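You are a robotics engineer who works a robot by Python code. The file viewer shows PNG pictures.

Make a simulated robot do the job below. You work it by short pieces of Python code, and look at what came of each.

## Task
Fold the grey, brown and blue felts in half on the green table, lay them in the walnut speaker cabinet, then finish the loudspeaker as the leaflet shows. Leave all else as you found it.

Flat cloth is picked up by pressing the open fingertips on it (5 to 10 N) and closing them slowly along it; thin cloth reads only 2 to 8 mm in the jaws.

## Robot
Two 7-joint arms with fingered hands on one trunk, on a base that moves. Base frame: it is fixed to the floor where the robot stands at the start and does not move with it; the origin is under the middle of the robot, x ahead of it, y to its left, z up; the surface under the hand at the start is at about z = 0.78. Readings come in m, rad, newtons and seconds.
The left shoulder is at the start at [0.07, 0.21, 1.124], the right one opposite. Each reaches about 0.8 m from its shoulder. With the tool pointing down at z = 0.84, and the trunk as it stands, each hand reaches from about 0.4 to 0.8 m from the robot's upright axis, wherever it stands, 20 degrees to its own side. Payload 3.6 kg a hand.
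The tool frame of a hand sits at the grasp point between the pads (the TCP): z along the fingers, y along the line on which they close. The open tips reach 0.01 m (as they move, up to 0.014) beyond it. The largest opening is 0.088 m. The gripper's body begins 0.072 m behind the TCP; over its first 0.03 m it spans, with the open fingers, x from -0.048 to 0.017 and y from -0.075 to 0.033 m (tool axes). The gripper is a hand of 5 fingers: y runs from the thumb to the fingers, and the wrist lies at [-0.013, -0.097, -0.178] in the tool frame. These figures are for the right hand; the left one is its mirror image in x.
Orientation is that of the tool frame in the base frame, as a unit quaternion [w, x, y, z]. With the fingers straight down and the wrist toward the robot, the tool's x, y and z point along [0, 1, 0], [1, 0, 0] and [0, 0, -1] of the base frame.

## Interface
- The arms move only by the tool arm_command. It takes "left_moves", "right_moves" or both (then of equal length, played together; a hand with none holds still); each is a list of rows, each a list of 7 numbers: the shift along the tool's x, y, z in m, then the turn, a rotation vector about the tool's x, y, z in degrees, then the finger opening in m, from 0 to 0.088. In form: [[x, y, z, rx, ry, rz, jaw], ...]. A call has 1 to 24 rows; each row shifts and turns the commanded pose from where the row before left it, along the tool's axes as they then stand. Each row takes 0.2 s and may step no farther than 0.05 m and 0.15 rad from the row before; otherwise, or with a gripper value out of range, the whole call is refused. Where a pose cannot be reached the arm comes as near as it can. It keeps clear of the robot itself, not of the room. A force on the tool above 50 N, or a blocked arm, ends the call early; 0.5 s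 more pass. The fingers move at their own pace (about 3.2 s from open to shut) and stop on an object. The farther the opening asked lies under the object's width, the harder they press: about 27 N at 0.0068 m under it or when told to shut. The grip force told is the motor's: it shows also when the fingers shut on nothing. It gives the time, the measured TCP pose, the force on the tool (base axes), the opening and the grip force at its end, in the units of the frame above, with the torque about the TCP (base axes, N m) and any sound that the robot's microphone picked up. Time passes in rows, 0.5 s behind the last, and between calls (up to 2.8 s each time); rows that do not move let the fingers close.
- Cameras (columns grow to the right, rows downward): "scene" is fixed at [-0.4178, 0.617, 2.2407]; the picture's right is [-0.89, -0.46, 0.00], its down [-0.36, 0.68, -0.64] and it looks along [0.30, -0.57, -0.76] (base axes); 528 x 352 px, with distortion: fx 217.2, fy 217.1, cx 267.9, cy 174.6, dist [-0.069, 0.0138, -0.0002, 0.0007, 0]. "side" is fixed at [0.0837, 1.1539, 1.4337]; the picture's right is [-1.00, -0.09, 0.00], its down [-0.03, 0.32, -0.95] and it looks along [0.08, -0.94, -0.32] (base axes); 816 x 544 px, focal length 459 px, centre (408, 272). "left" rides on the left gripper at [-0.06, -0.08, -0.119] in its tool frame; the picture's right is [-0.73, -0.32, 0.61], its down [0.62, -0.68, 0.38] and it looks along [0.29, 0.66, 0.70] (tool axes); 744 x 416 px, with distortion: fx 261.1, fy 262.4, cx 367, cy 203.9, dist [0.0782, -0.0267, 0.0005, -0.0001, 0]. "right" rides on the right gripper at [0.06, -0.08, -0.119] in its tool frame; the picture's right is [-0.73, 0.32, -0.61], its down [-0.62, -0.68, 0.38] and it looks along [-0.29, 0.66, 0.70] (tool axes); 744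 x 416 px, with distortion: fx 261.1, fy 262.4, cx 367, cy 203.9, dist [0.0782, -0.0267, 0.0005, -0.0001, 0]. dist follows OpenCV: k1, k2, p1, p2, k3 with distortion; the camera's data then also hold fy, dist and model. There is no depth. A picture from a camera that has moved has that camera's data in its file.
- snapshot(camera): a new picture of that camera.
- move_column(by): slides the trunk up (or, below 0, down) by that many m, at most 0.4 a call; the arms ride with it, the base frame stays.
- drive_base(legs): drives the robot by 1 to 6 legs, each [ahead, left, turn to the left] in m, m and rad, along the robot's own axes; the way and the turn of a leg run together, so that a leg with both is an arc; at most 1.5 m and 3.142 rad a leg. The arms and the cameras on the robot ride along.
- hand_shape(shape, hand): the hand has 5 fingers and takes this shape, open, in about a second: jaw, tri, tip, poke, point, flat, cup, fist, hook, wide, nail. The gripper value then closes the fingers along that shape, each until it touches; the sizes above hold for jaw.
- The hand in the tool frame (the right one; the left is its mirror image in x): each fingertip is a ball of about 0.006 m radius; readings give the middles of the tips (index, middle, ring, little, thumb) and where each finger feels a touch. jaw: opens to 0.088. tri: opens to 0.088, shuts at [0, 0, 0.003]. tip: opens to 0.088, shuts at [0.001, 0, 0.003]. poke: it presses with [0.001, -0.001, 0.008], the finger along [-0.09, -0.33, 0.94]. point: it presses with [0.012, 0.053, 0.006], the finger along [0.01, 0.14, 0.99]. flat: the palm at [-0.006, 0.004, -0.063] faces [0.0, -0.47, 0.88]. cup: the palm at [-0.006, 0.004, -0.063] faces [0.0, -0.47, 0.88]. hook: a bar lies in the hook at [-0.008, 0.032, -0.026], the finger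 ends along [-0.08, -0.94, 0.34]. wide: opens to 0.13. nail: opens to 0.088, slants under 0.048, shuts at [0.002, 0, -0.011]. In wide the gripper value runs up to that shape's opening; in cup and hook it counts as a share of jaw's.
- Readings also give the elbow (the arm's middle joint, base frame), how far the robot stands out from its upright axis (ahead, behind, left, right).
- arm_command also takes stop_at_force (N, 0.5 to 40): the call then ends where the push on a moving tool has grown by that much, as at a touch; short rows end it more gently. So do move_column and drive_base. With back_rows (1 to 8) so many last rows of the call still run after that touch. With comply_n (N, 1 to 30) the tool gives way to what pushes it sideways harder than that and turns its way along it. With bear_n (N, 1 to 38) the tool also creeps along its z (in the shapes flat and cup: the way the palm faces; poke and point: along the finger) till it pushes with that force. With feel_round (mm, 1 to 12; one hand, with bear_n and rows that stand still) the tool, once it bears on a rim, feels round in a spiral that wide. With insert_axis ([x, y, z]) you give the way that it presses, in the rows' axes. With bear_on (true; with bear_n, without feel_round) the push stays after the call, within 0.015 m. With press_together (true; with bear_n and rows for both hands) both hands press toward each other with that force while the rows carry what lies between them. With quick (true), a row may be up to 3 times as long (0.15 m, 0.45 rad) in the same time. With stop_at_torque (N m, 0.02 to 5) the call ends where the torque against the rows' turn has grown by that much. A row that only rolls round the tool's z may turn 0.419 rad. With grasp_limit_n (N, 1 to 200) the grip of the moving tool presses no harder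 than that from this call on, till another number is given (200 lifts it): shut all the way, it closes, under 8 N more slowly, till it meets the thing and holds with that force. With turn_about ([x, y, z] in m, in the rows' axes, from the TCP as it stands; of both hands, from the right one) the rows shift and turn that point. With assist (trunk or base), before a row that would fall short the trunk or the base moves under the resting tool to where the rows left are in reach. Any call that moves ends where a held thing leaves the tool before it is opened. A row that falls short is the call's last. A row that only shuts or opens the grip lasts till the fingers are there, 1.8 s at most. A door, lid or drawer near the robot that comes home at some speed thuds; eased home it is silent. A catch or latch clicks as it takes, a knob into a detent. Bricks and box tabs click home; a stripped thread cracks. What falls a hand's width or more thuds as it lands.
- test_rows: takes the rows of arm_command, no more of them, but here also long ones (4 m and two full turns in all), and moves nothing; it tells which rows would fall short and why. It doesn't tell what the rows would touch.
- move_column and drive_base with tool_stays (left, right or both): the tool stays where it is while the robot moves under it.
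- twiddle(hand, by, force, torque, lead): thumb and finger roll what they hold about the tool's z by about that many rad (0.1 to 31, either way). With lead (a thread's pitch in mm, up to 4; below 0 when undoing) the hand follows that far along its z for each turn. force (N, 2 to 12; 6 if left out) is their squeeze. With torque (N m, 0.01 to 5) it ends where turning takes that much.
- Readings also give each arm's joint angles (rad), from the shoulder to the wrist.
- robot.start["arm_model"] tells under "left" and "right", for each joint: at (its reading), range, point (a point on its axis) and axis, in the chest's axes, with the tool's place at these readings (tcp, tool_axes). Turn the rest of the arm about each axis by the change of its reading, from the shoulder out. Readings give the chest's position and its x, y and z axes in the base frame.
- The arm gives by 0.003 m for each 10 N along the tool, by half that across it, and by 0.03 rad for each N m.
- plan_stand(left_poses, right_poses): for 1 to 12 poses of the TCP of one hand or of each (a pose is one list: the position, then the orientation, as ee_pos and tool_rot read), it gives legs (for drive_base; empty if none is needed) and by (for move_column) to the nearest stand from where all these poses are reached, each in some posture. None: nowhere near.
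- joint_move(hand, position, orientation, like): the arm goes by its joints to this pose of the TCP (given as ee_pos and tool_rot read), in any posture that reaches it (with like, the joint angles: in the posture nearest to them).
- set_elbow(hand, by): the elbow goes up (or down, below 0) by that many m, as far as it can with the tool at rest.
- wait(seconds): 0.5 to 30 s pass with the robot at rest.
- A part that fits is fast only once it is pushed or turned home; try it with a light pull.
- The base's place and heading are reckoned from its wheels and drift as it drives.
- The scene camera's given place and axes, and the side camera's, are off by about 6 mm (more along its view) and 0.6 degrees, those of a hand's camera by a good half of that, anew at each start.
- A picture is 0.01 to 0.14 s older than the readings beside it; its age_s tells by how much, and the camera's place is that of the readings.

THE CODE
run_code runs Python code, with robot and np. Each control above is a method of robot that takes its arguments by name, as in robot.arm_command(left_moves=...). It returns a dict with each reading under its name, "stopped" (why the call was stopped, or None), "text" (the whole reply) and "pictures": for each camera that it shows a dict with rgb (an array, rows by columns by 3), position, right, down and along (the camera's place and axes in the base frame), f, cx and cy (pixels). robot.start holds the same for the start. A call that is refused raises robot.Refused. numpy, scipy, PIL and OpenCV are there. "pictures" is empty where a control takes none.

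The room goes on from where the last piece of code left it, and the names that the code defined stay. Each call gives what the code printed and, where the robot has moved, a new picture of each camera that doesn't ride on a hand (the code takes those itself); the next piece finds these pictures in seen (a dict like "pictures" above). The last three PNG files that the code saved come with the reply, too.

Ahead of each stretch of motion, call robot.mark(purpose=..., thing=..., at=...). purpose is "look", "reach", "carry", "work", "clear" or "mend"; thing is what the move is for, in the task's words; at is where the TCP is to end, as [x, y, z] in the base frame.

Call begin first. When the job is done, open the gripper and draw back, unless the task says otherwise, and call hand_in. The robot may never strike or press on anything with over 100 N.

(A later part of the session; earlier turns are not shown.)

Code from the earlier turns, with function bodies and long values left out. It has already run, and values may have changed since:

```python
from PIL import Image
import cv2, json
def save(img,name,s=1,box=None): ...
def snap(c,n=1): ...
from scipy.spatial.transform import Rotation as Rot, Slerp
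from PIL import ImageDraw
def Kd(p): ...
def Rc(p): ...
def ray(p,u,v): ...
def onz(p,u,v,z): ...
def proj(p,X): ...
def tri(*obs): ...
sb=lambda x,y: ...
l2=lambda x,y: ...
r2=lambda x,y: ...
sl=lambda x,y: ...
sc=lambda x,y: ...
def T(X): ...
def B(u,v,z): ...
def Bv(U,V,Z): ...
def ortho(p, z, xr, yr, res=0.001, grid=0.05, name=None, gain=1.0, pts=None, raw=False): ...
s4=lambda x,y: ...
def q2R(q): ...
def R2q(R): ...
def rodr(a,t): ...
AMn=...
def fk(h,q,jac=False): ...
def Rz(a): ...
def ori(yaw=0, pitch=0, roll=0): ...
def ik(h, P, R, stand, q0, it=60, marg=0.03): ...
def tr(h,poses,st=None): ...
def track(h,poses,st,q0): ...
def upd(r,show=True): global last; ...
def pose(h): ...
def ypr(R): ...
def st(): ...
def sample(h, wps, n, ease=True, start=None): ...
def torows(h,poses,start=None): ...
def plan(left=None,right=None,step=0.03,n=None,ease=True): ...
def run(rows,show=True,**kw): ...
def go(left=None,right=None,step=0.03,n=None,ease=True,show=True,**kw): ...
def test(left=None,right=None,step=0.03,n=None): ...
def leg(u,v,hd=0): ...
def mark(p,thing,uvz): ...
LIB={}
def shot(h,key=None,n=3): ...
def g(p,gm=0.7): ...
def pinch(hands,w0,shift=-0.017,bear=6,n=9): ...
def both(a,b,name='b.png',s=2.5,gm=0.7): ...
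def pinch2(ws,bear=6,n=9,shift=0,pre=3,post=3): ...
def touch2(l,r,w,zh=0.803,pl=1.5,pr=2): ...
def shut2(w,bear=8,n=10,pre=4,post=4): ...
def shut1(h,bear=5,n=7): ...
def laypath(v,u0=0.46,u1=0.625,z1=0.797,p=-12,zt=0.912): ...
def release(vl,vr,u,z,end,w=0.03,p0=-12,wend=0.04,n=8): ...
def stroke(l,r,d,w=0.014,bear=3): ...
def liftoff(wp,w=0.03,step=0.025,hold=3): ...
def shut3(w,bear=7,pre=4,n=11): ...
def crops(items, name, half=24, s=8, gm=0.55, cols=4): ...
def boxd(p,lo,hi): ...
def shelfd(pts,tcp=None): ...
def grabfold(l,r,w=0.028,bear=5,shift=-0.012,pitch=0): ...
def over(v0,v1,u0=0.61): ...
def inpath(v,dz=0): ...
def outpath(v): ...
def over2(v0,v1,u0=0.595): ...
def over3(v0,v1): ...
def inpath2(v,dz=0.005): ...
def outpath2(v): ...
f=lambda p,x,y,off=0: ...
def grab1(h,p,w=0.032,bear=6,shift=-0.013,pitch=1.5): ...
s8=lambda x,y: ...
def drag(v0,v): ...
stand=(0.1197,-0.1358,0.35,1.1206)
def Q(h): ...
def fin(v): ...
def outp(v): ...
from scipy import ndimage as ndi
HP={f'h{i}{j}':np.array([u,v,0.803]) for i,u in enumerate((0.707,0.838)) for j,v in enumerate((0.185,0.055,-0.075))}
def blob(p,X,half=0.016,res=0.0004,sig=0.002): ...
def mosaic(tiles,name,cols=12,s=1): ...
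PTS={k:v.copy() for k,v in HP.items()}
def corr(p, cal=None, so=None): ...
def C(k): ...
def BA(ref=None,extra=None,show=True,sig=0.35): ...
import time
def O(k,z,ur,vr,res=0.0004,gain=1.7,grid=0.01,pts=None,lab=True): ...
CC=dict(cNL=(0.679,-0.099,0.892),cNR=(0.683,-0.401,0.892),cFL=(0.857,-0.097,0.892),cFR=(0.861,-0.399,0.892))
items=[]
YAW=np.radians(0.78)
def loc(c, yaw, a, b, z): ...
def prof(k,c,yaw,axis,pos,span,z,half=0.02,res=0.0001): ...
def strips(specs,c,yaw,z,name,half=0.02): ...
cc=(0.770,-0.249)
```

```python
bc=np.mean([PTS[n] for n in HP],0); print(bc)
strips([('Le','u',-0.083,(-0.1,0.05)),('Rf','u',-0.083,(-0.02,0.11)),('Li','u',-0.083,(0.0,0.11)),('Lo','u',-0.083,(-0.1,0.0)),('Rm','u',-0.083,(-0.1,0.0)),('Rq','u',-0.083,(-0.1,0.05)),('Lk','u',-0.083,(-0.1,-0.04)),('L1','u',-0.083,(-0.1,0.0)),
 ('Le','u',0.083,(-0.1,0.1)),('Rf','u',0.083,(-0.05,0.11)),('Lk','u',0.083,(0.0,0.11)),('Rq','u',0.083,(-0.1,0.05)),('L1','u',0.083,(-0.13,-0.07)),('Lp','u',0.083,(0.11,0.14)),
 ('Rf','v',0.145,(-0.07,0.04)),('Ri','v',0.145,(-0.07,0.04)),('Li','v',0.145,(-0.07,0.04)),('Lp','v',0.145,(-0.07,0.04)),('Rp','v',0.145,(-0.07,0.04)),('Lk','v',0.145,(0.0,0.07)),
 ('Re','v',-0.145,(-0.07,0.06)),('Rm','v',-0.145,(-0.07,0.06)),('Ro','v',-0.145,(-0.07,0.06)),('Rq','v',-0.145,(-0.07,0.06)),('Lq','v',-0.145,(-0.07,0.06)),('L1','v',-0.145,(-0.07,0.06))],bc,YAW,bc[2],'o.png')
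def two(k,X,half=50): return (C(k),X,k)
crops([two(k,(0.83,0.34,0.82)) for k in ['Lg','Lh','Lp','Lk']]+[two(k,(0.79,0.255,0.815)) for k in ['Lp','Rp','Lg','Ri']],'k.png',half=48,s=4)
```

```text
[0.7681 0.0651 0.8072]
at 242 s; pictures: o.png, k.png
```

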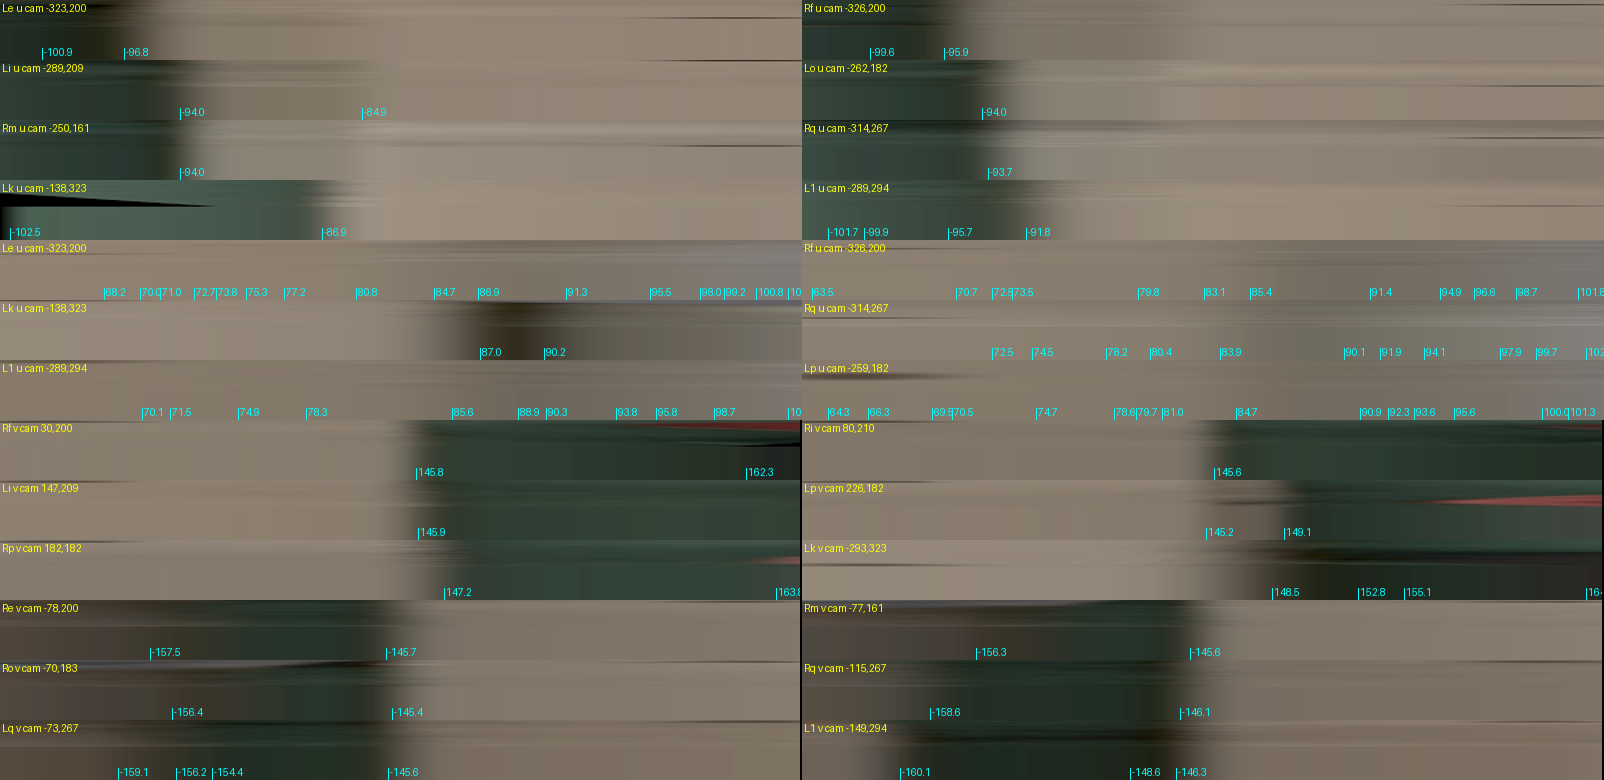

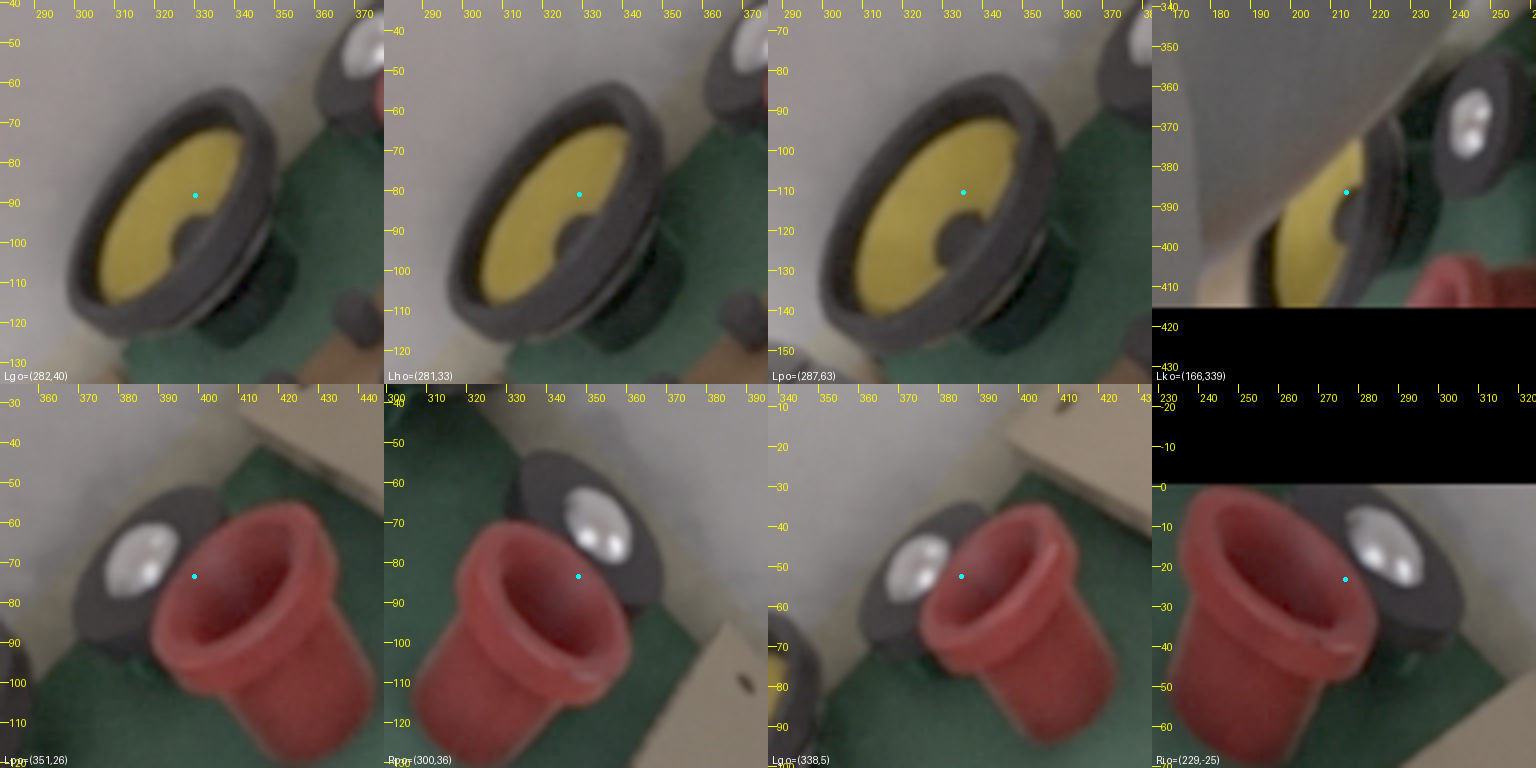

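```python
mosaic([O(k,0.832,(0.70,0.90),(0.21,0.42),0.0004) for k in ['Lg','Lp','Lk','Rp','Rh','Li']],'o.png',3)
mosaic([O(k,0.822,(0.65,0.78),(0.29,0.42),0.00025) for k in ['L0','L1','Lg','Lp','Rp','Lq']],'o2.png',3)
```

```text
at 242 s; pictures: o.png, o2.png
```

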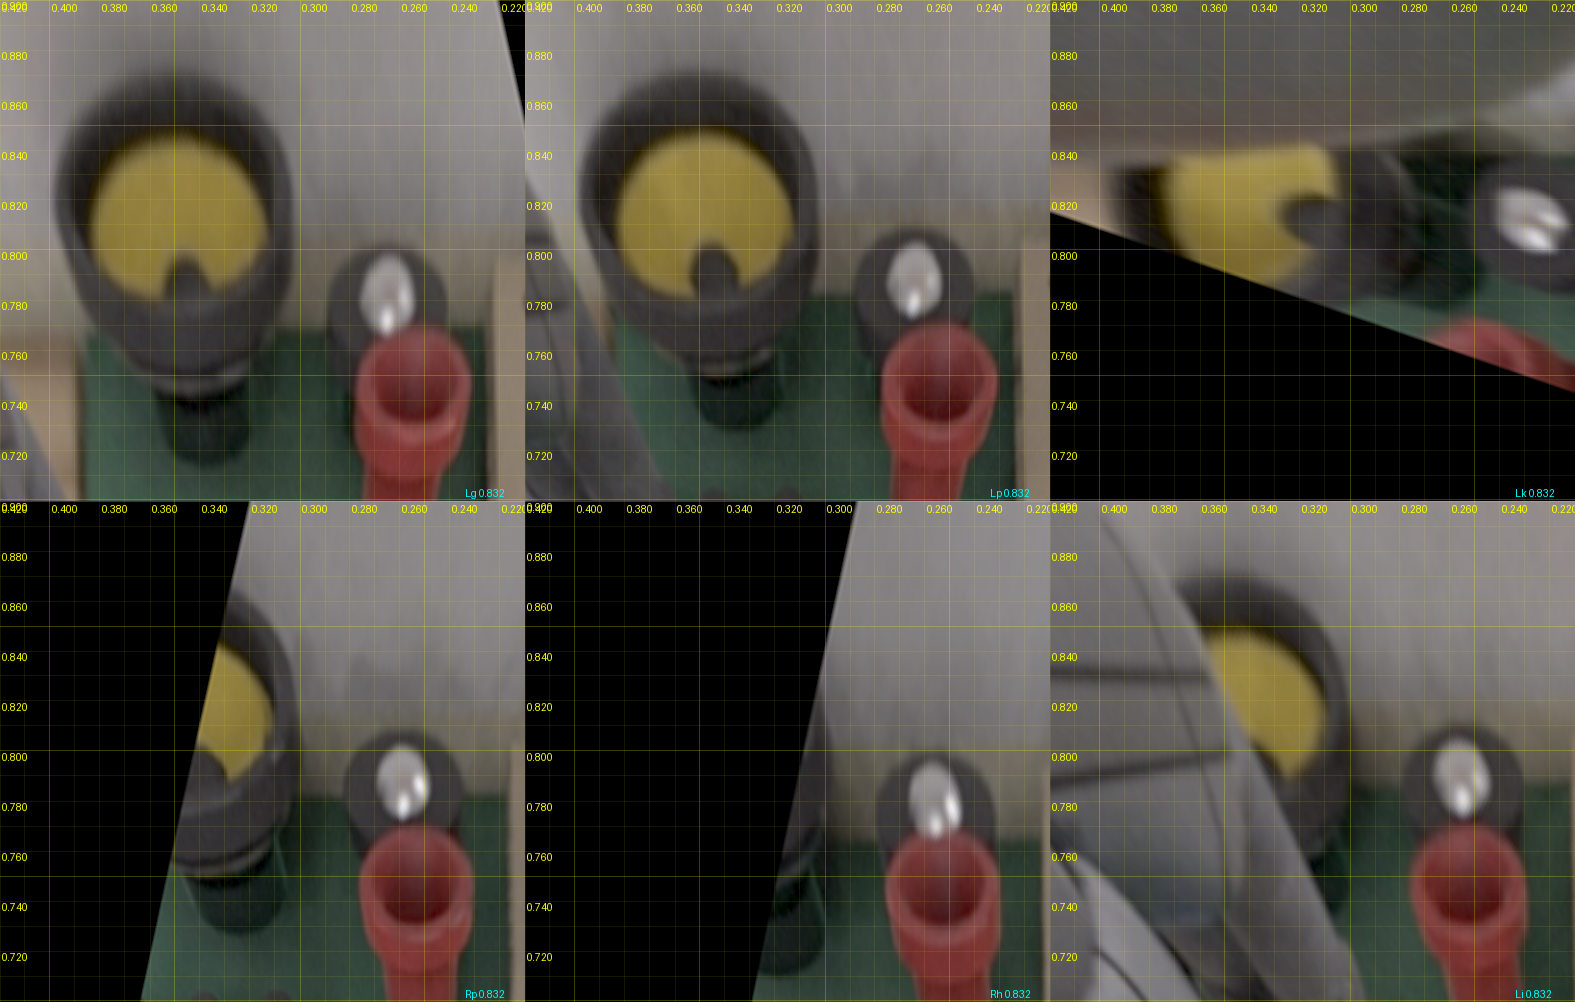

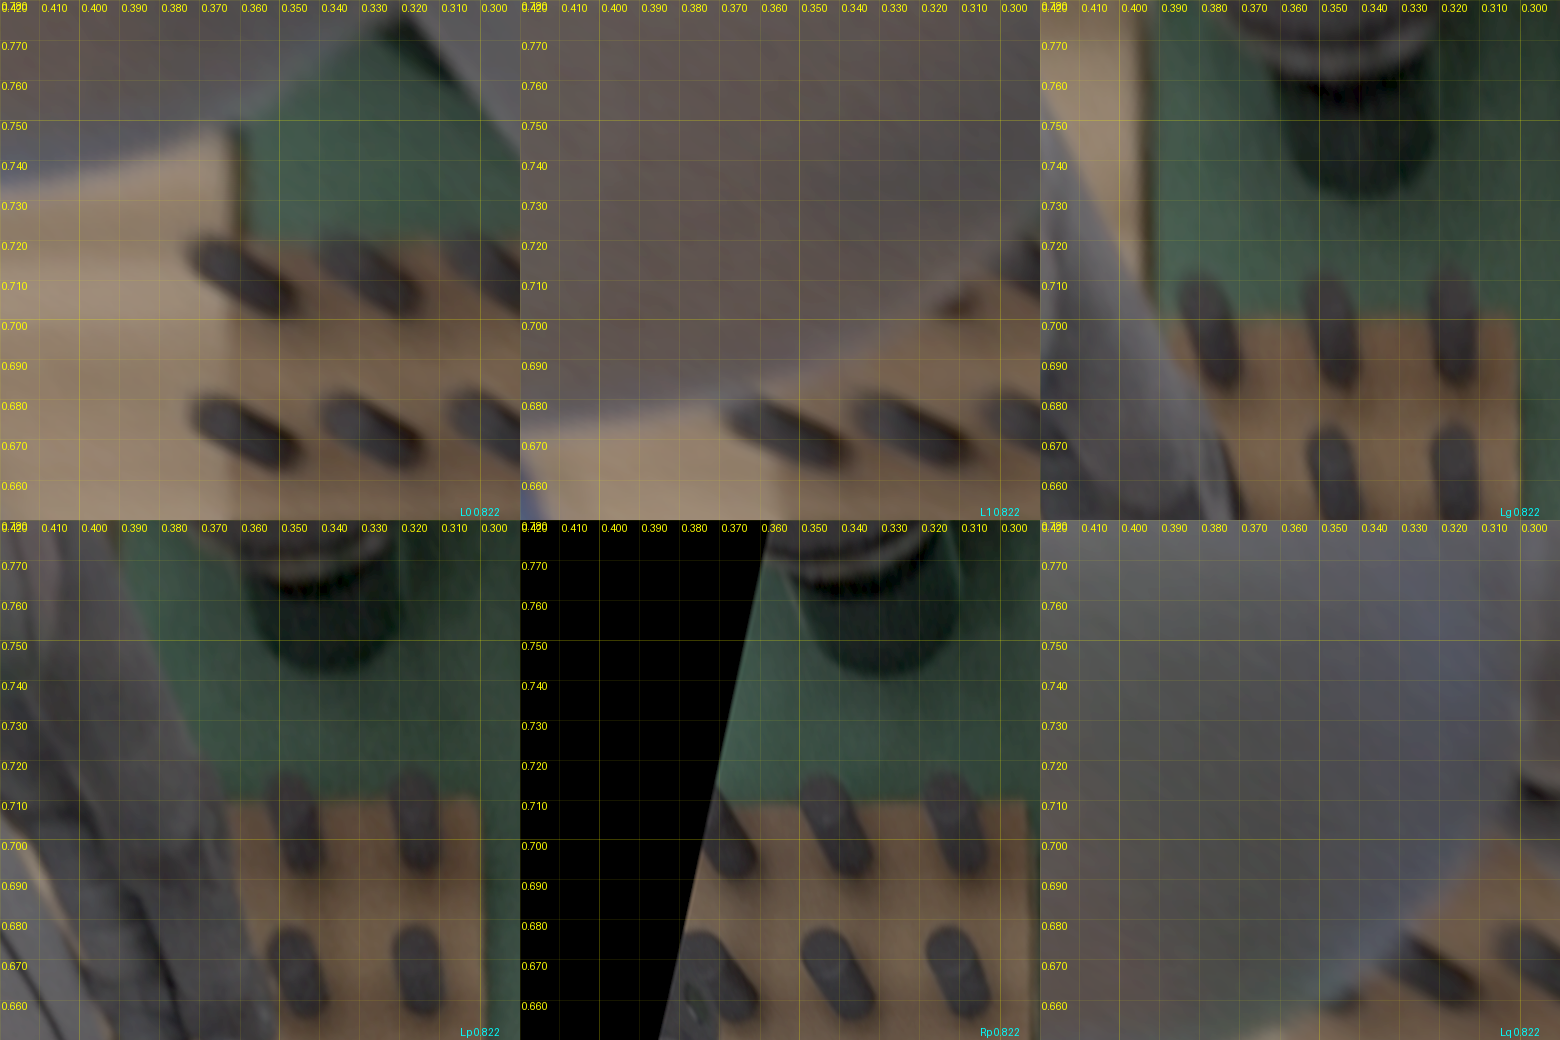

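```python
print(AMn['right']['rng'].round(2), Q('right'),Q('left'))
p,r,pts=fk('right',Q('right')); print(pts.round(3),p.round(3))
BOX=dict(shelf=((0.672,-0.075,1.098),(0.9,0.415,1.125)),leaf=((0.72,-0.045,1.12),(0.9,0.39,1.39)),wall=((0.882,-1,0),(1,1,2)),cab=((0.683,-0.402,0.78),(0.868,-0.097,0.891)),table=((0.39,-1,0.7),(0.9,1,0.782)))
def armclear(pts):
    P_=np.vstack([np.linspace(pts[1],pts[3],8),np.linspace(pts[3],pts[5],12),np.linspace(pts[5],pts[6],2)])
    out={}
    for n,(lo,hi) in BOX.items():
        d=np.linalg.norm(np.maximum(0,np.maximum(np.array(lo)-P_,P_-np.array(hi))),axis=1).min(); out[n]=d
    n=min(out,key=out.get); return out[n],n
def ikbest(h,uvz,R,stand,seeds):
    best=None
    for q0 in seeds:
        q,e,pts=ik(h,B(*uvz),R,stand,q0,it=40)
        m=np.minimum(q-AMn[h]['rng'][:,0],AMn[h]['rng'][:,1]-q).min(); cl,n=armclear(pts)
        sc=-e*50+min(cl,0.08)*5+min(m,0.2)*0.3
        if best is None or sc>best[0]: best=(sc,q,e,cl,n,m,pts)
    return best
def umax(hd):
    a=np.radians(abs(hd)); return 0.365-(0.235*(np.cos(a)+np.sin(a))-0.06*(np.cos(a)+np.sin(a)-1))
KEY=dict(bg=((0.768,0.073,0.803),ori(90.8,0)),bo=((0.60,0.03,0.92),ori(90,0)),bp=((0.775,-0.241,0.887),ori(90.8,0)),
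 wg=((0.8235,0.35,0.828),ori(88,0,-15)),tg=((0.8225,0.262,0.81),ori(45,0)),pg=((0.748,0.254,0.828),ori(30,0)),n1=((0.727,0.382,0.808),ori(40,0)),n2=((0.687,0.382,0.808),ori(40,0)),
 hFR=((0.841,-0.377,0.90),ori(-15,0)),hNR=((0.709,-0.377,0.90),ori(-20,0)),hFL=((0.841,-0.121,0.90),ori(20,0)),pp=((0.775,-0.347,0.90),ori(-10,0)))
print('roll check wrist',T(ori(88,0,-15)@np.array([-0.013,-0.097,-0.178])),T(ori(88,0,15)@np.array([-0.013,-0.097,-0.178])))
```

```text
[[-1.15  2.97]
 [-0.4   2.57]
 [-2.57  2.57]
 [ 0.03  2.51]
 [-2.86  2.86]
 [-1.41  1.41]
 [-3.    3.  ]] [ 1.899  0.67  -2.077  1.573  1.297 -0.92   1.059] [ 1.63   0.145 -1.684  1.253 -2.039  1.241 -1.93 ]
[[ 0.067 -0.141  0.   ]
 [ 0.067 -0.209  0.   ]
 [ 0.135 -0.266  0.024]
 [ 0.314 -0.38   0.07 ]
 [ 0.398 -0.334  0.051]
 [ 0.531 -0.198 -0.005]
 [ 0.562 -0.198 -0.05 ]] [ 0.62  -0.187 -0.187]
roll check wrist [-0.0369 -0.0958  0.1753] [ 0.0552 -0.099   0.1686]
at 242 s; pictures: none, as the robot has not moved
```

```python
seedsR=[Q('right'),np.array([1.2,0.6,-1.2,1.2,0.5,-0.5,0.5]),np.array([1.5,0.2,-1.5,0.8,1.5,0.3,0.0]),np.array([1.4,0.9,-1.6,1.0,-1.0,0.8,2.0])]
t0=time.time()
def evalstand(stand,keys=KEY,h='right',seeds=seedsR):
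    s=''
    for k,(X,R) in keys.items():
        sc,q,e,cl,n,m,pts=ikbest(h,X,R,stand,seeds)
        s+=f' {k}:'+(f'x{e*1e3:.0f}' if e>0.001 else f'{cl*1e3:.0f}{n[0]}/{m:.1f}')
    print(np.round(stand,3),s)
for hd in (0,20,35,50):
    for v in (0.0,0.1):
        for z in (1.0,1.1):
            evalstand((umax(hd),v,hd,z))
    if time.time()-t0>50: break
print(time.time()-t0)
```

```text
[0.13 0.   0.   1.  ]  bg:x11 bo:59s/0.2 bp:x18 wg:x128 tg:x74 pg:x33 n1:x120 n2:x108 hFR:106w/0.4 hNR:148c/0.3 hFL:93s/0.5 pp:143c/0.4
[0.13 0.   0.   1.1 ]  bg:x21 bo:59s/0.6 bp:x8 wg:x138 tg:x84 pg:x39 n1:x118 n2:x128 hFR:106w/0.3 hNR:148c/0.4 hFL:93s/0.7 pp:143c/0.4
[0.13 0.1  0.   1.  ]  bg:100w/0.1 bo:59s/0.3 bp:x39 wg:x71 tg:x43 pg:92s/0.2 n1:x39 n2:x27 hFR:x5 hNR:148c/0.4 hFL:93s/0.4 pp:143c/0.5
[0.13 0.1  0.   1.1 ]  bg:x1 bo:59s/0.4 bp:x29 wg:x114 tg:x60 pg:92s/0.2 n1:x50 n2:x33 hFR:x2 hNR:148c/0.3 hFL:93s/0.4 pp:143c/0.4
[ 0.081  0.    20.     1.   ]  bg:98c/0.2 bo:59s/0.4 bp:x18 wg:x90 tg:x47 pg:92s/0.3 n1:x52 n2:x24 hFR:106w/0.4 hNR:148c/0.1 hFL:93s/0.5 pp:143c/0.3
[ 0.081  0.    20.     1.1  ]  bg:91s/0.3 bo:59s/0.5 bp:x5 wg:x102 tg:x68 pg:92s/0.3 n1:x63 n2:x33 hFR:106w/0.4 hNR:148c/0.3 hFL:93s/0.4 pp:143c/0.3
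[ 0.081  0.1   20.     1.   ]  bg:100w/0.2 bo:59s/0.2 bp:x43 wg:x47 tg:x3 pg:88s/0.6 n1:113s/0.3 n2:123s/0.3 hFR:x5 hNR:148c/0.2 hFL:93s/0.2 pp:143c/0.3
[ 0.081  0.1   20.     1.1  ]  bg:87s/0.3 bo:59s/0.3 bp:x30 wg:x54 tg:x17 pg:92s/0.3 n1:112s/0.2 n2:123s/0.4 hFR:x2 hNR:148c/0.3 hFL:93s/0.4 pp:143c/0.5
[ 0.061  0.    35.     1.   ]  bg:97c/0.3 bo:59s/0.2 bp:x29 wg:x55 tg:x15 pg:88s/0.5 n1:x13 n2:123s/0.4 hFR:106w/0.3 hNR:148c/0.4 hFL:93s/0.4 pp:143c/0.3
[ 0.061  0.    35.     1.1  ]  bg:93s/0.4 bo:59s/0.5 bp:x6 wg:x69 tg:x26 pg:92s/0.3 n1:x25 n2:123s/0.3 hFR:106w/0.2 hNR:148c/0.5 hFL:93s/0.4 pp:143c/0.6
[ 0.061  0.1   35.     1.   ]  bg:99c/0.2 bo:60s/0.1 bp:x46 wg:x19 tg:96w/0.4 pg:85s/0.5 n1:113s/0.3 n2:120s/0.5 hFR:x8 hNR:148c/0.5 hFL:93s/0.4 pp:143c/0.4
[ 0.061  0.1   35.     1.1  ]  bg:89s/0.3 bo:59s/0.3 bp:x35 wg:x25 tg:91s/0.6 pg:92s/0.3 n1:113s/0.5 n2:123s/0.3 hFR:x4 hNR:148c/0.5 hFL:93s/0.5 pp:143c/0.7
[ 0.058  0.    50.     1.   ]  bg:100w/0.4 bo:60s/0.2 bp:x22 wg:x22 tg:91s/0.6 pg:82s/0.4 n1:108s/0.5 n2:120s/0.5 hFR:106w/0.5 hNR:148c/0.1 hFL:93s/0.3 pp:143c/0.3
[ 0.058  0.    50.     1.1  ]  bg:88s/0.4 bo:59s/0.4 bp:x6 wg:x31 tg:91s/0.6 pg:92s/0.3 n1:97s/0.5 n2:123s/0.3 hFR:106w/0.3 hNR:148c/0.2 hFL:93s/0.7 pp:143c/0.3
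[ 0.058  0.1   50.     1.   ]  bg:100c/0.2 bo:59s/0.1 bp:x52 wg:83w/0.5 tg:96w/0.4 pg:87s/0.4 n1:98s/0.4 n2:109s/0.4 hFR:x13 hNR:148c/0.2 hFL:93s/0.4 pp:143c/0.4
[ 0.058  0.1   50.     1.1  ]  bg:74s/0.4 bo:59s/0.5 bp:x38 wg:71s/0.6 tg:86s/0.6 pg:91s/0.4 n1:113s/0.4 n2:89s/0.4 hFR:x11 hNR:148c/0.4 hFL:93s/0.4 pp:143c/0.5
11.017985582351685
at 242 s; pictures: none, as the robot has not moved
```

```python
K1=dict(bg=((0.768,0.073,0.80),ori(90.8,0)),bu=((0.76,0.073,0.83),ori(90.8,0)),bo=((0.60,0.03,0.92),ori(90,0)),bh=((0.775,-0.241,0.91),ori(90.8,0)),bp=((0.775,-0.241,0.882),ori(90.8,0)))
for hd in (20,30,40,50):
    for v in (-0.16,-0.11,-0.06):
        for z in (1.06,1.14):
            evalstand((umax(hd),v,hd,z),K1)
K2={k:KEY[k] for k in ['wg','tg','pg','n1','n2','hFR','hNR','hFL','pp']}
K2['wg']=((0.8235,0.35,0.828),ori(85,0,-20)); K2['wp']=((0.774,-0.177,0.897),ori(30,0,-20))
for hd in (45,55,65):
    for v in (0.03,0.07):
        for z in (1.0,1.06):
            evalstand((umax(hd),v,hd,z),K2)
```

```text
[ 0.081 -0.16  20.     1.06 ]  bg:x42 bu:x33 bo:59s/0.3 bh:93w/0.1 bp:93w/0.1
[ 0.081 -0.16  20.     1.14 ]  bg:x55 bu:x43 bo:59s/0.5 bh:93w/0.2 bp:93w/0.2
[ 0.081 -0.11  20.     1.06 ]  bg:x23 bu:x16 bo:59s/0.3 bh:93w/0.0 bp:93w/0.0
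[ 0.081 -0.11  20.     1.14 ]  bg:x37 bu:x25 bo:59s/0.5 bh:93w/0.1 bp:93w/0.1
[ 0.081 -0.06  20.     1.06 ]  bg:x7 bu:81s/0.2 bo:59s/0.3 bh:93w/0.0 bp:93w/0.0
[ 0.081 -0.06  20.     1.14 ]  bg:x23 bu:x9 bo:59s/0.5 bh:93w/0.0 bp:93w/0.1
[ 0.066 -0.16  30.     1.06 ]  bg:x23 bu:x15 bo:59s/0.6 bh:93w/0.1 bp:93w/0.1
[ 0.066 -0.16  30.     1.14 ]  bg:x35 bu:x22 bo:59s/0.7 bh:93w/0.2 bp:93w/0.2
[ 0.066 -0.11  30.     1.06 ]  bg:x4 bu:80s/0.3 bo:59s/0.3 bh:93w/0.0 bp:93w/0.1
[ 0.066 -0.11  30.     1.14 ]  bg:x18 bu:x5 bo:59s/0.5 bh:93w/0.2 bp:93w/0.2
[ 0.066 -0.06  30.     1.06 ]  bg:100w/0.3 bu:79s/0.3 bo:59s/0.3 bh:93w/0.0 bp:93w/0.0
[ 0.066 -0.06  30.     1.14 ]  bg:x3 bu:66s/0.4 bo:59s/0.5 bh:93w/0.1 bp:93w/0.1
[ 0.058 -0.16  40.     1.06 ]  bg:100w/0.3 bu:80s/0.4 bo:59s/0.6 bh:93w/0.1 bp:93w/0.1
[ 0.058 -0.16  40.     1.14 ]  bg:x14 bu:63s/0.2 bo:59s/0.5 bh:93w/0.3 bp:93w/0.2
[ 0.058 -0.11  40.     1.06 ]  bg:100w/0.4 bu:86s/0.3 bo:59s/0.3 bh:93w/0.0 bp:93w/0.1
[ 0.058 -0.11  40.     1.14 ]  bg:82s/0.4 bu:68s/0.4 bo:59s/0.5 bh:93w/0.2 bp:93w/0.2
[ 0.058 -0.06  40.     1.06 ]  bg:100w/0.4 bu:85s/0.3 bo:59s/0.3 bh:x8 bp:93w/0.0
[ 0.058 -0.06  40.     1.14 ]  bg:86s/0.4 bu:67s/0.4 bo:59s/0.5 bh:93w/0.1 bp:93w/0.1
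[ 0.058 -0.16  50.     1.06 ]  bg:99c/0.4 bu:85s/0.4 bo:59s/0.3 bh:94w/0.0 bp:93w/0.1
[ 0.058 -0.16  50.     1.14 ]  bg:82s/0.5 bu:69s/0.5 bo:59s/0.4 bh:93w/0.2 bp:93w/0.3
[ 0.058 -0.11  50.     1.06 ]  bg:99c/0.4 bu:85s/0.4 bo:59s/0.4 bh:93w/0.0 bp:93w/0.0
[ 0.058 -0.11  50.     1.14 ]  bg:86s/0.5 bu:68s/0.5 bo:59s/0.5 bh:93w/0.2 bp:93w/0.2
[ 0.058 -0.06  50.     1.06 ]  bg:100w/0.4 bu:83s/0.4 bo:59s/0.4 bh:93w/0.0 bp:93w/0.0
[ 0.058 -0.06  50.     1.14 ]  bg:81s/0.5 bu:65s/0.5 bo:59s/0.4 bh:93w/0.1 bp:93w/0.1
[ 0.058  0.03  45.     1.   ]  wg:x6 tg:93s/0.6 pg:83s/0.5 n1:109s/0.6 n2:120s/0.5 hFR:106w/0.2 hNR:148c/0.2 hFL:93s/0.2 pp:143c/0.5 wp:112s/0.4
[ 0.058  0.03  45.     1.06 ]  wg:x11 tg:96w/0.5 pg:92s/0.2 n1:102s/0.5 n2:123s/0.3 hFR:106w/0.3 hNR:148c/0.2 hFL:93s/0.4 pp:143c/0.5 wp:112s/0.6
[ 0.058  0.07  45.     1.   ]  wg:94s/0.6 tg:89s/0.6 pg:84s/0.4 n1:113s/0.2 n2:116s/0.5 hFR:106w/0.3 hNR:148c/0.2 hFL:93s/0.2 pp:143c/0.5 wp:112s/0.5
[ 0.058  0.07  45.     1.06 ]  wg:87s/0.5 tg:96w/0.5 pg:92s/0.2 n1:113s/0.3 n2:105s/0.5 hFR:106w/0.5 hNR:148c/0.2 hFL:93s/0.5 pp:143c/0.5 wp:112s/0.5
[ 0.061  0.03  55.     1.   ]  wg:98w/0.5 tg:96w/0.4 pg:84s/0.4 n1:99s/0.5 n2:108s/0.4 hFR:106w/0.5 hNR:148c/0.1 hFL:93s/0.5 pp:143c/0.3 wp:112s/0.3
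[ 0.061  0.03  55.     1.06 ]  wg:85s/0.6 tg:96w/0.5 pg:92s/0.2 n1:113s/0.3 n2:96s/0.4 hFR:106w/0.6 hNR:148c/0.2 hFL:93s/0.6 pp:143c/0.3 wp:112s/0.3
[ 0.061  0.07  55.     1.   ]  wg:89s/0.5 tg:85s/0.4 pg:88s/0.4 n1:96s/0.4 n2:104s/0.4 hFR:x3 hNR:148c/0.1 hFL:93s/0.5 pp:143c/0.3 wp:112s/0.2
[ 0.061  0.07  55.     1.06 ]  wg:83s/0.7 tg:96w/0.5 pg:92s/0.3 n1:113s/0.3 n2:90s/0.4 hFR:106w/0.3 hNR:148c/0.3 hFL:93s/0.6 pp:143c/0.4 wp:112s/0.3
[ 0.072  0.03  65.     1.   ]  wg:98w/0.5 tg:89s/0.4 pg:92s/0.2 n1:90s/0.4 n2:91s/0.4 hFR:106w/0.2 hNR:148c/0.0 hFL:93s/0.3 pp:143c/0.1 wp:112s/0.1
[ 0.072  0.03  65.     1.06 ]  wg:80s/0.7 tg:88s/0.6 pg:86s/0.3 n1:113s/0.3 n2:123s/0.2 hFR:106w/0.3 hNR:148c/0.3 hFL:93s/0.1 pp:143c/0.3 wp:112s/0.1
[ 0.072  0.07  65.     1.   ]  wg:98w/0.5 tg:96w/0.3 pg:92s/0.2 n1:113s/0.2 n2:95s/0.3 hFR:x10 hNR:x2 hFL:92s/0.3 pp:143c/0.1 wp:112s/0.1
[ 0.072  0.07  65.     1.06 ]  wg:77s/0.7 tg:79s/0.7 pg:86s/0.3 n1:112s/0.3 n2:123s/0.3 hFR:x6 hNR:148c/0.2 hFL:93s/0.1 pp:143c/0.4 wp:102s/0.1
at 242 s; pictures: none, as the robot has not moved
```

```python
c=shot('scene',n=6); s=shot('side',n=4)
c0=robot.start['pictures']['scene']; s0=robot.start['pictures']['side']
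mosaic([O(c,0.12,(-0.45,0.75),(-0.6,0.6),0.002,1.8,0.05),O(c0,0.12,(-0.45,0.75),(-0.6,0.6),0.002,1.8,0.05),O(LIB['Cj'],0.2,(-0.45,0.75),(-0.6,0.6),0.002,1.8,0.05)],'o.png',3)
save(np.hstack([g(s,0.55)[290:544,280:540],g(s0,0.55)[290:544,280:540]]),'s.png',3)
save(np.hstack([g(c,0.55)[170:290,170:300],g(c0,0.55)[170:290,170:300]]),'c.png',6)
print(robot.start['stands out'])
```

```text
[0.62, 0.27, 0.43, 0.58]
at 242 s; pictures: o.png, s.png, c.png
```

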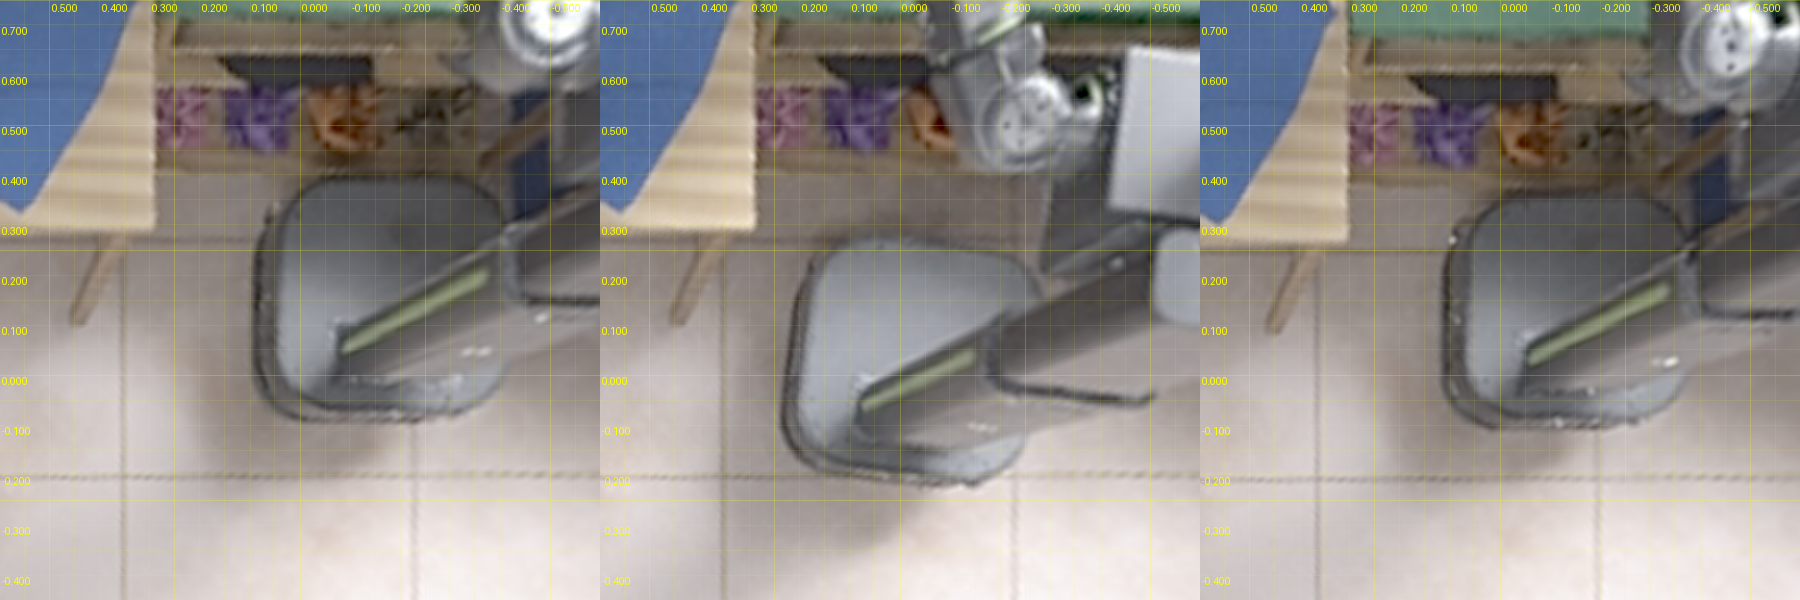

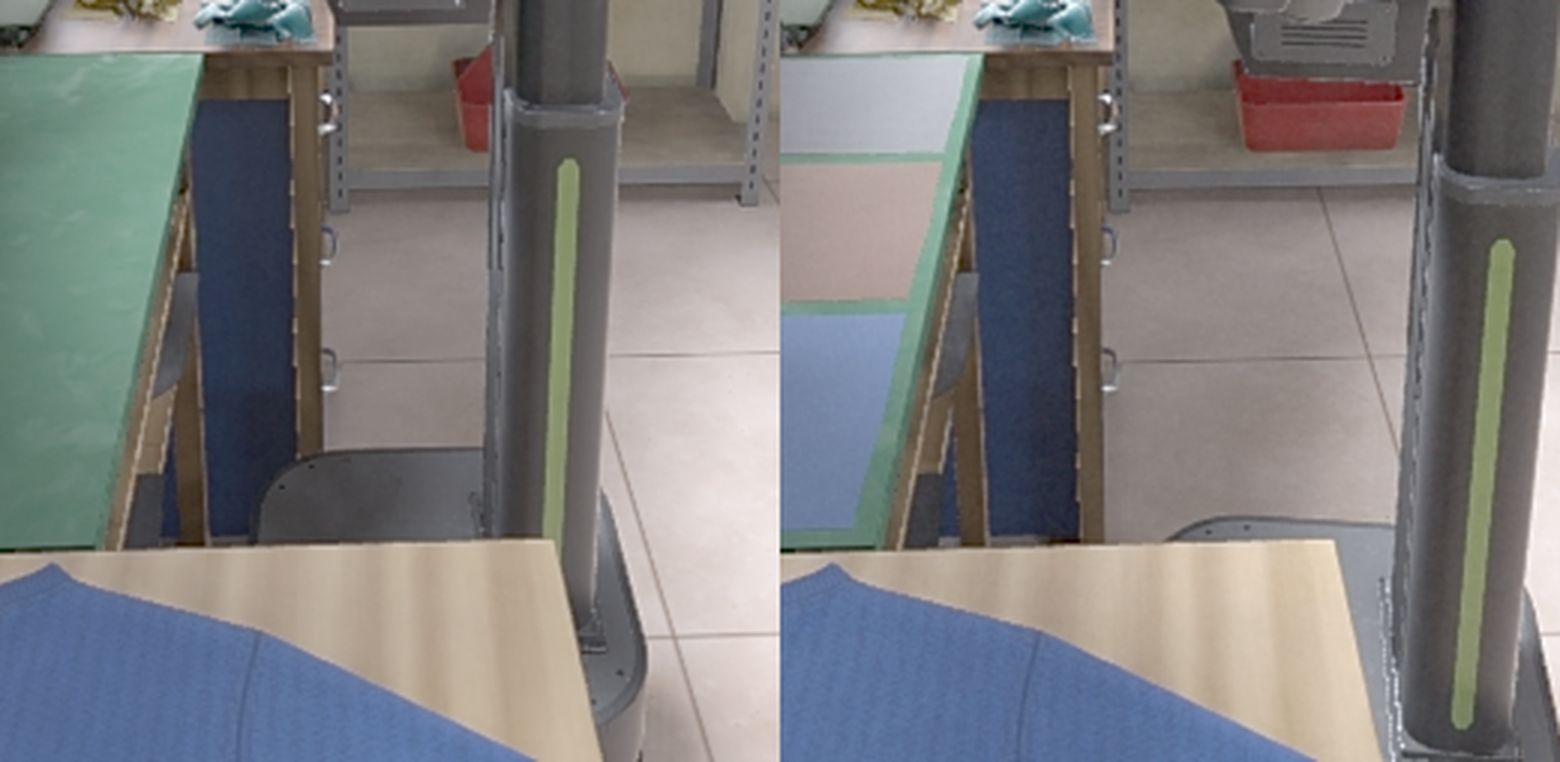

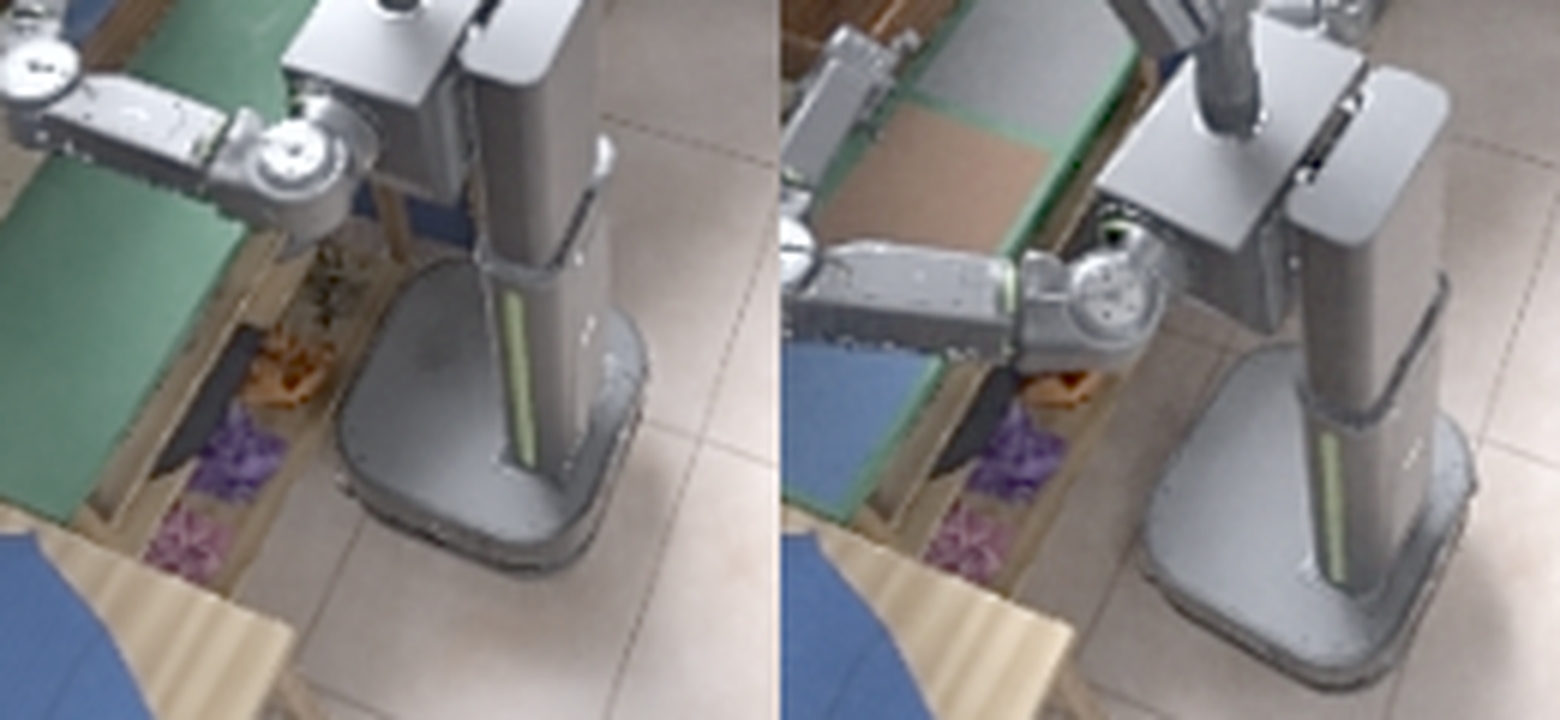

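```python
def tipview(k,half=45,s=7,gm=0.6,p=None):
    p=p or corr(LIB[k]); tips=LIB[k]['tips']; c=proj(p,tips[[0,4]].mean(0)); x0,y0=int(c[0])-half,int(c[1])-half
    I=Image.fromarray(g(p,gm)).crop((x0,y0,x0+2*half,y0+2*half)).resize((2*half*s,2*half*s),Image.BICUBIC); D=ImageDraw.Draw(I)
    for t in tips:
        d=t-p['position']; d/=np.linalg.norm(d); e1=np.cross(d,[0,0,1.]); e1/=np.linalg.norm(e1); e2=np.cross(d,e1)
        a=np.linspace(0,2*np.pi,30); q=(proj(p,t+0.006*(np.outer(np.cos(a),e1)+np.outer(np.sin(a),e2)))-[x0,y0]+.5)*s
        D.line([tuple(x) for x in q],fill='cyan')
    D.text((3,3),k,fill='yellow'); return np.array(I)
mosaic([tipview(k,55,5) for k in ['Rt','Rp','R0','Lt','Lp','L0']],'o.png',3)
stand=(0.075,-0.13,45,1.12)
path=[((0.545,0.08,0.93),ori(90,0)),((0.62,0.073,0.865),ori(90,0)),((0.70,0.073,0.845),ori(90,0)),((0.768,0.073,0.835),ori(90.8,0)),((0.768,0.073,0.803),ori(90.8,0)),((0.76,0.073,0.828),ori(90.8,0)),((0.64,0.06,0.85),ori(90,0)),((0.60,0.03,0.90),ori(90,0)),((0.61,-0.08,0.925),ori(90,0)),((0.70,-0.20,0.925),ori(90,0)),((0.775,-0.241,0.91),ori(90.8,0)),((0.775,-0.241,0.885),ori(90.8,0))]
def chk(path,stand,q=None,h='right',sub=4):
    q=Q(h) if q is None else q; prev=None
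    for X,R in path:
        if prev is not None:
            for t in np.linspace(0,1,sub+1)[1:-1]:
                q,e,pts=ik(h,B(*(np.array(prev[0])*(1-t)+t*np.array(X))),Slerp([0,1],Rot.from_matrix([prev[1],R]))(t).as_matrix(),stand,q)
        q,e,pts=ik(h,B(*X),R,stand,q); prev=(X,R); cl,n=armclear(pts)
        print(np.round(X,3),'err',round(e*1e3,1),'q',q.round(2),'elb',pts[3].round(2),n,round(cl,3))
    return q
chk(path,stand)
```

```text
Traceback (most recent call last):
  File "code83", line 9, in <module>
    mosaic([tipview(k,55,5) for k in ['Rt','Rp','R0','Lt','Lp','L0']],'o.png',3)
            ~~~~~~~^^^^^^^^
  File "code83", line 2, in tipview
    p=p or corr(LIB[k]); tips=LIB[k]['tips']; c=proj(p,tips[[0,4]].mean(0)); x0,y0=int(c[0])-half,int(c[1])-half
                              ~~~~~~^^^^^^^^
KeyError: 'tips'
at 242 s; pictures: none, as the robot has not moved
```

```python
mosaic([tipview(k,55,5) for k in ['Rt','Rp','Ro','Lt','Lp','Lo']],'o.png',3)
stand=(0.075,-0.13,45,1.12)
path=[((0.545,0.08,0.93),ori(90,0)),((0.62,0.073,0.865),ori(90,0)),((0.70,0.073,0.845),ori(90,0)),((0.768,0.073,0.835),ori(90.8,0)),((0.768,0.073,0.803),ori(90.8,0)),((0.76,0.073,0.828),ori(90.8,0)),((0.64,0.06,0.85),ori(90,0)),((0.60,0.03,0.90),ori(90,0)),((0.61,-0.08,0.925),ori(90,0)),((0.70,-0.20,0.925),ori(90,0)),((0.775,-0.241,0.91),ori(90.8,0)),((0.775,-0.241,0.885),ori(90.8,0))]
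def chk(path,stand,q=None,h='right',sub=4):
    q=Q(h) if q is None else q; prev=None
    for w in path:
        X,R=w[:2]
        if prev is not None:
            for t in np.linspace(0,1,sub+1)[1:-1]:
                q,e,pts=ik(h,B(*(np.array(prev[0])*(1-t)+t*np.array(X))),Slerp([0,1],Rot.from_matrix([prev[1],R]))(t).as_matrix(),stand,q)
        q,e,pts=ik(h,B(*X),R,stand,q); prev=(X,R); cl,n=armclear(pts)
        print(np.round(X,3),'err',round(e*1e3,1),'q',q.round(2),'elb',pts[3].round(2),n,round(cl,3))
    return q
chk(path,stand)
```

```text
[0.545 0.08  0.93 ] err 0.0 q [ 1.99  1.08 -2.13  2.06  1.54 -0.69  0.2 ] elb [ 0.57 -0.3   1.18] shelf 0.113
[0.62  0.073 0.865] err 0.1 q [ 1.8   1.06 -2.13  1.77  1.75 -0.57 -0.21] elb [ 0.57 -0.29  1.15] shelf 0.062
[0.7   0.073 0.845] err 0.0 q [ 1.63  0.98 -1.98  1.39  2.08 -0.65 -0.66] elb [ 0.58 -0.26  1.12] shelf 0.051
[0.768 0.073 0.835] err 0.1 q [ 1.48  0.83 -1.83  0.92  2.29 -0.85 -1.01] elb [ 0.58 -0.22  1.09] shelf 0.059
[0.768 0.073 0.803] err 0.2 q [ 1.4   0.79 -1.81  0.85  2.32 -0.82 -1.08] elb [ 0.57 -0.21  1.08] shelf 0.081
[0.76  0.073 0.828] err 0.1 q [ 1.48  0.85 -1.85  0.97  2.28 -0.81 -0.99] elb [ 0.58 -0.22  1.09] shelf 0.064
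[0.64 0.06 0.85] err 0.1 q [ 1.77  1.08 -2.13  1.7   1.85 -0.55 -0.35] elb [ 0.57 -0.3   1.14] shelf 0.061
[0.6  0.03 0.9 ] err 0.0 q [ 1.95  1.24 -2.16  1.96  1.7  -0.67 -0.16] elb [ 0.56 -0.34  1.15] shelf 0.063
[ 0.61  -0.08   0.925] err 0.0 q [ 2.08  1.64 -2.12  2.07  1.78 -0.95 -0.43] elb [ 0.5  -0.44  1.11] shelf 0.093
[ 0.7   -0.2    0.925] err 0.0 q [ 2.12  1.77 -2.07  1.66  1.99 -1.22 -0.95] elb [ 0.47 -0.46  1.09] cab 0.168
[ 0.775 -0.241  0.91 ] err 0.1 q [ 2.08  1.55 -2.21  1.17  2.26 -1.25 -1.33] elb [ 0.51 -0.42  1.12] wall 0.093
[ 0.775 -0.241  0.885] err 0.2 q [ 2.03  1.54 -2.26  1.16  2.33 -1.18 -1.39] elb [ 0.51 -0.42  1.12] wall 0.093
at 242 s; pictures: o.png
```

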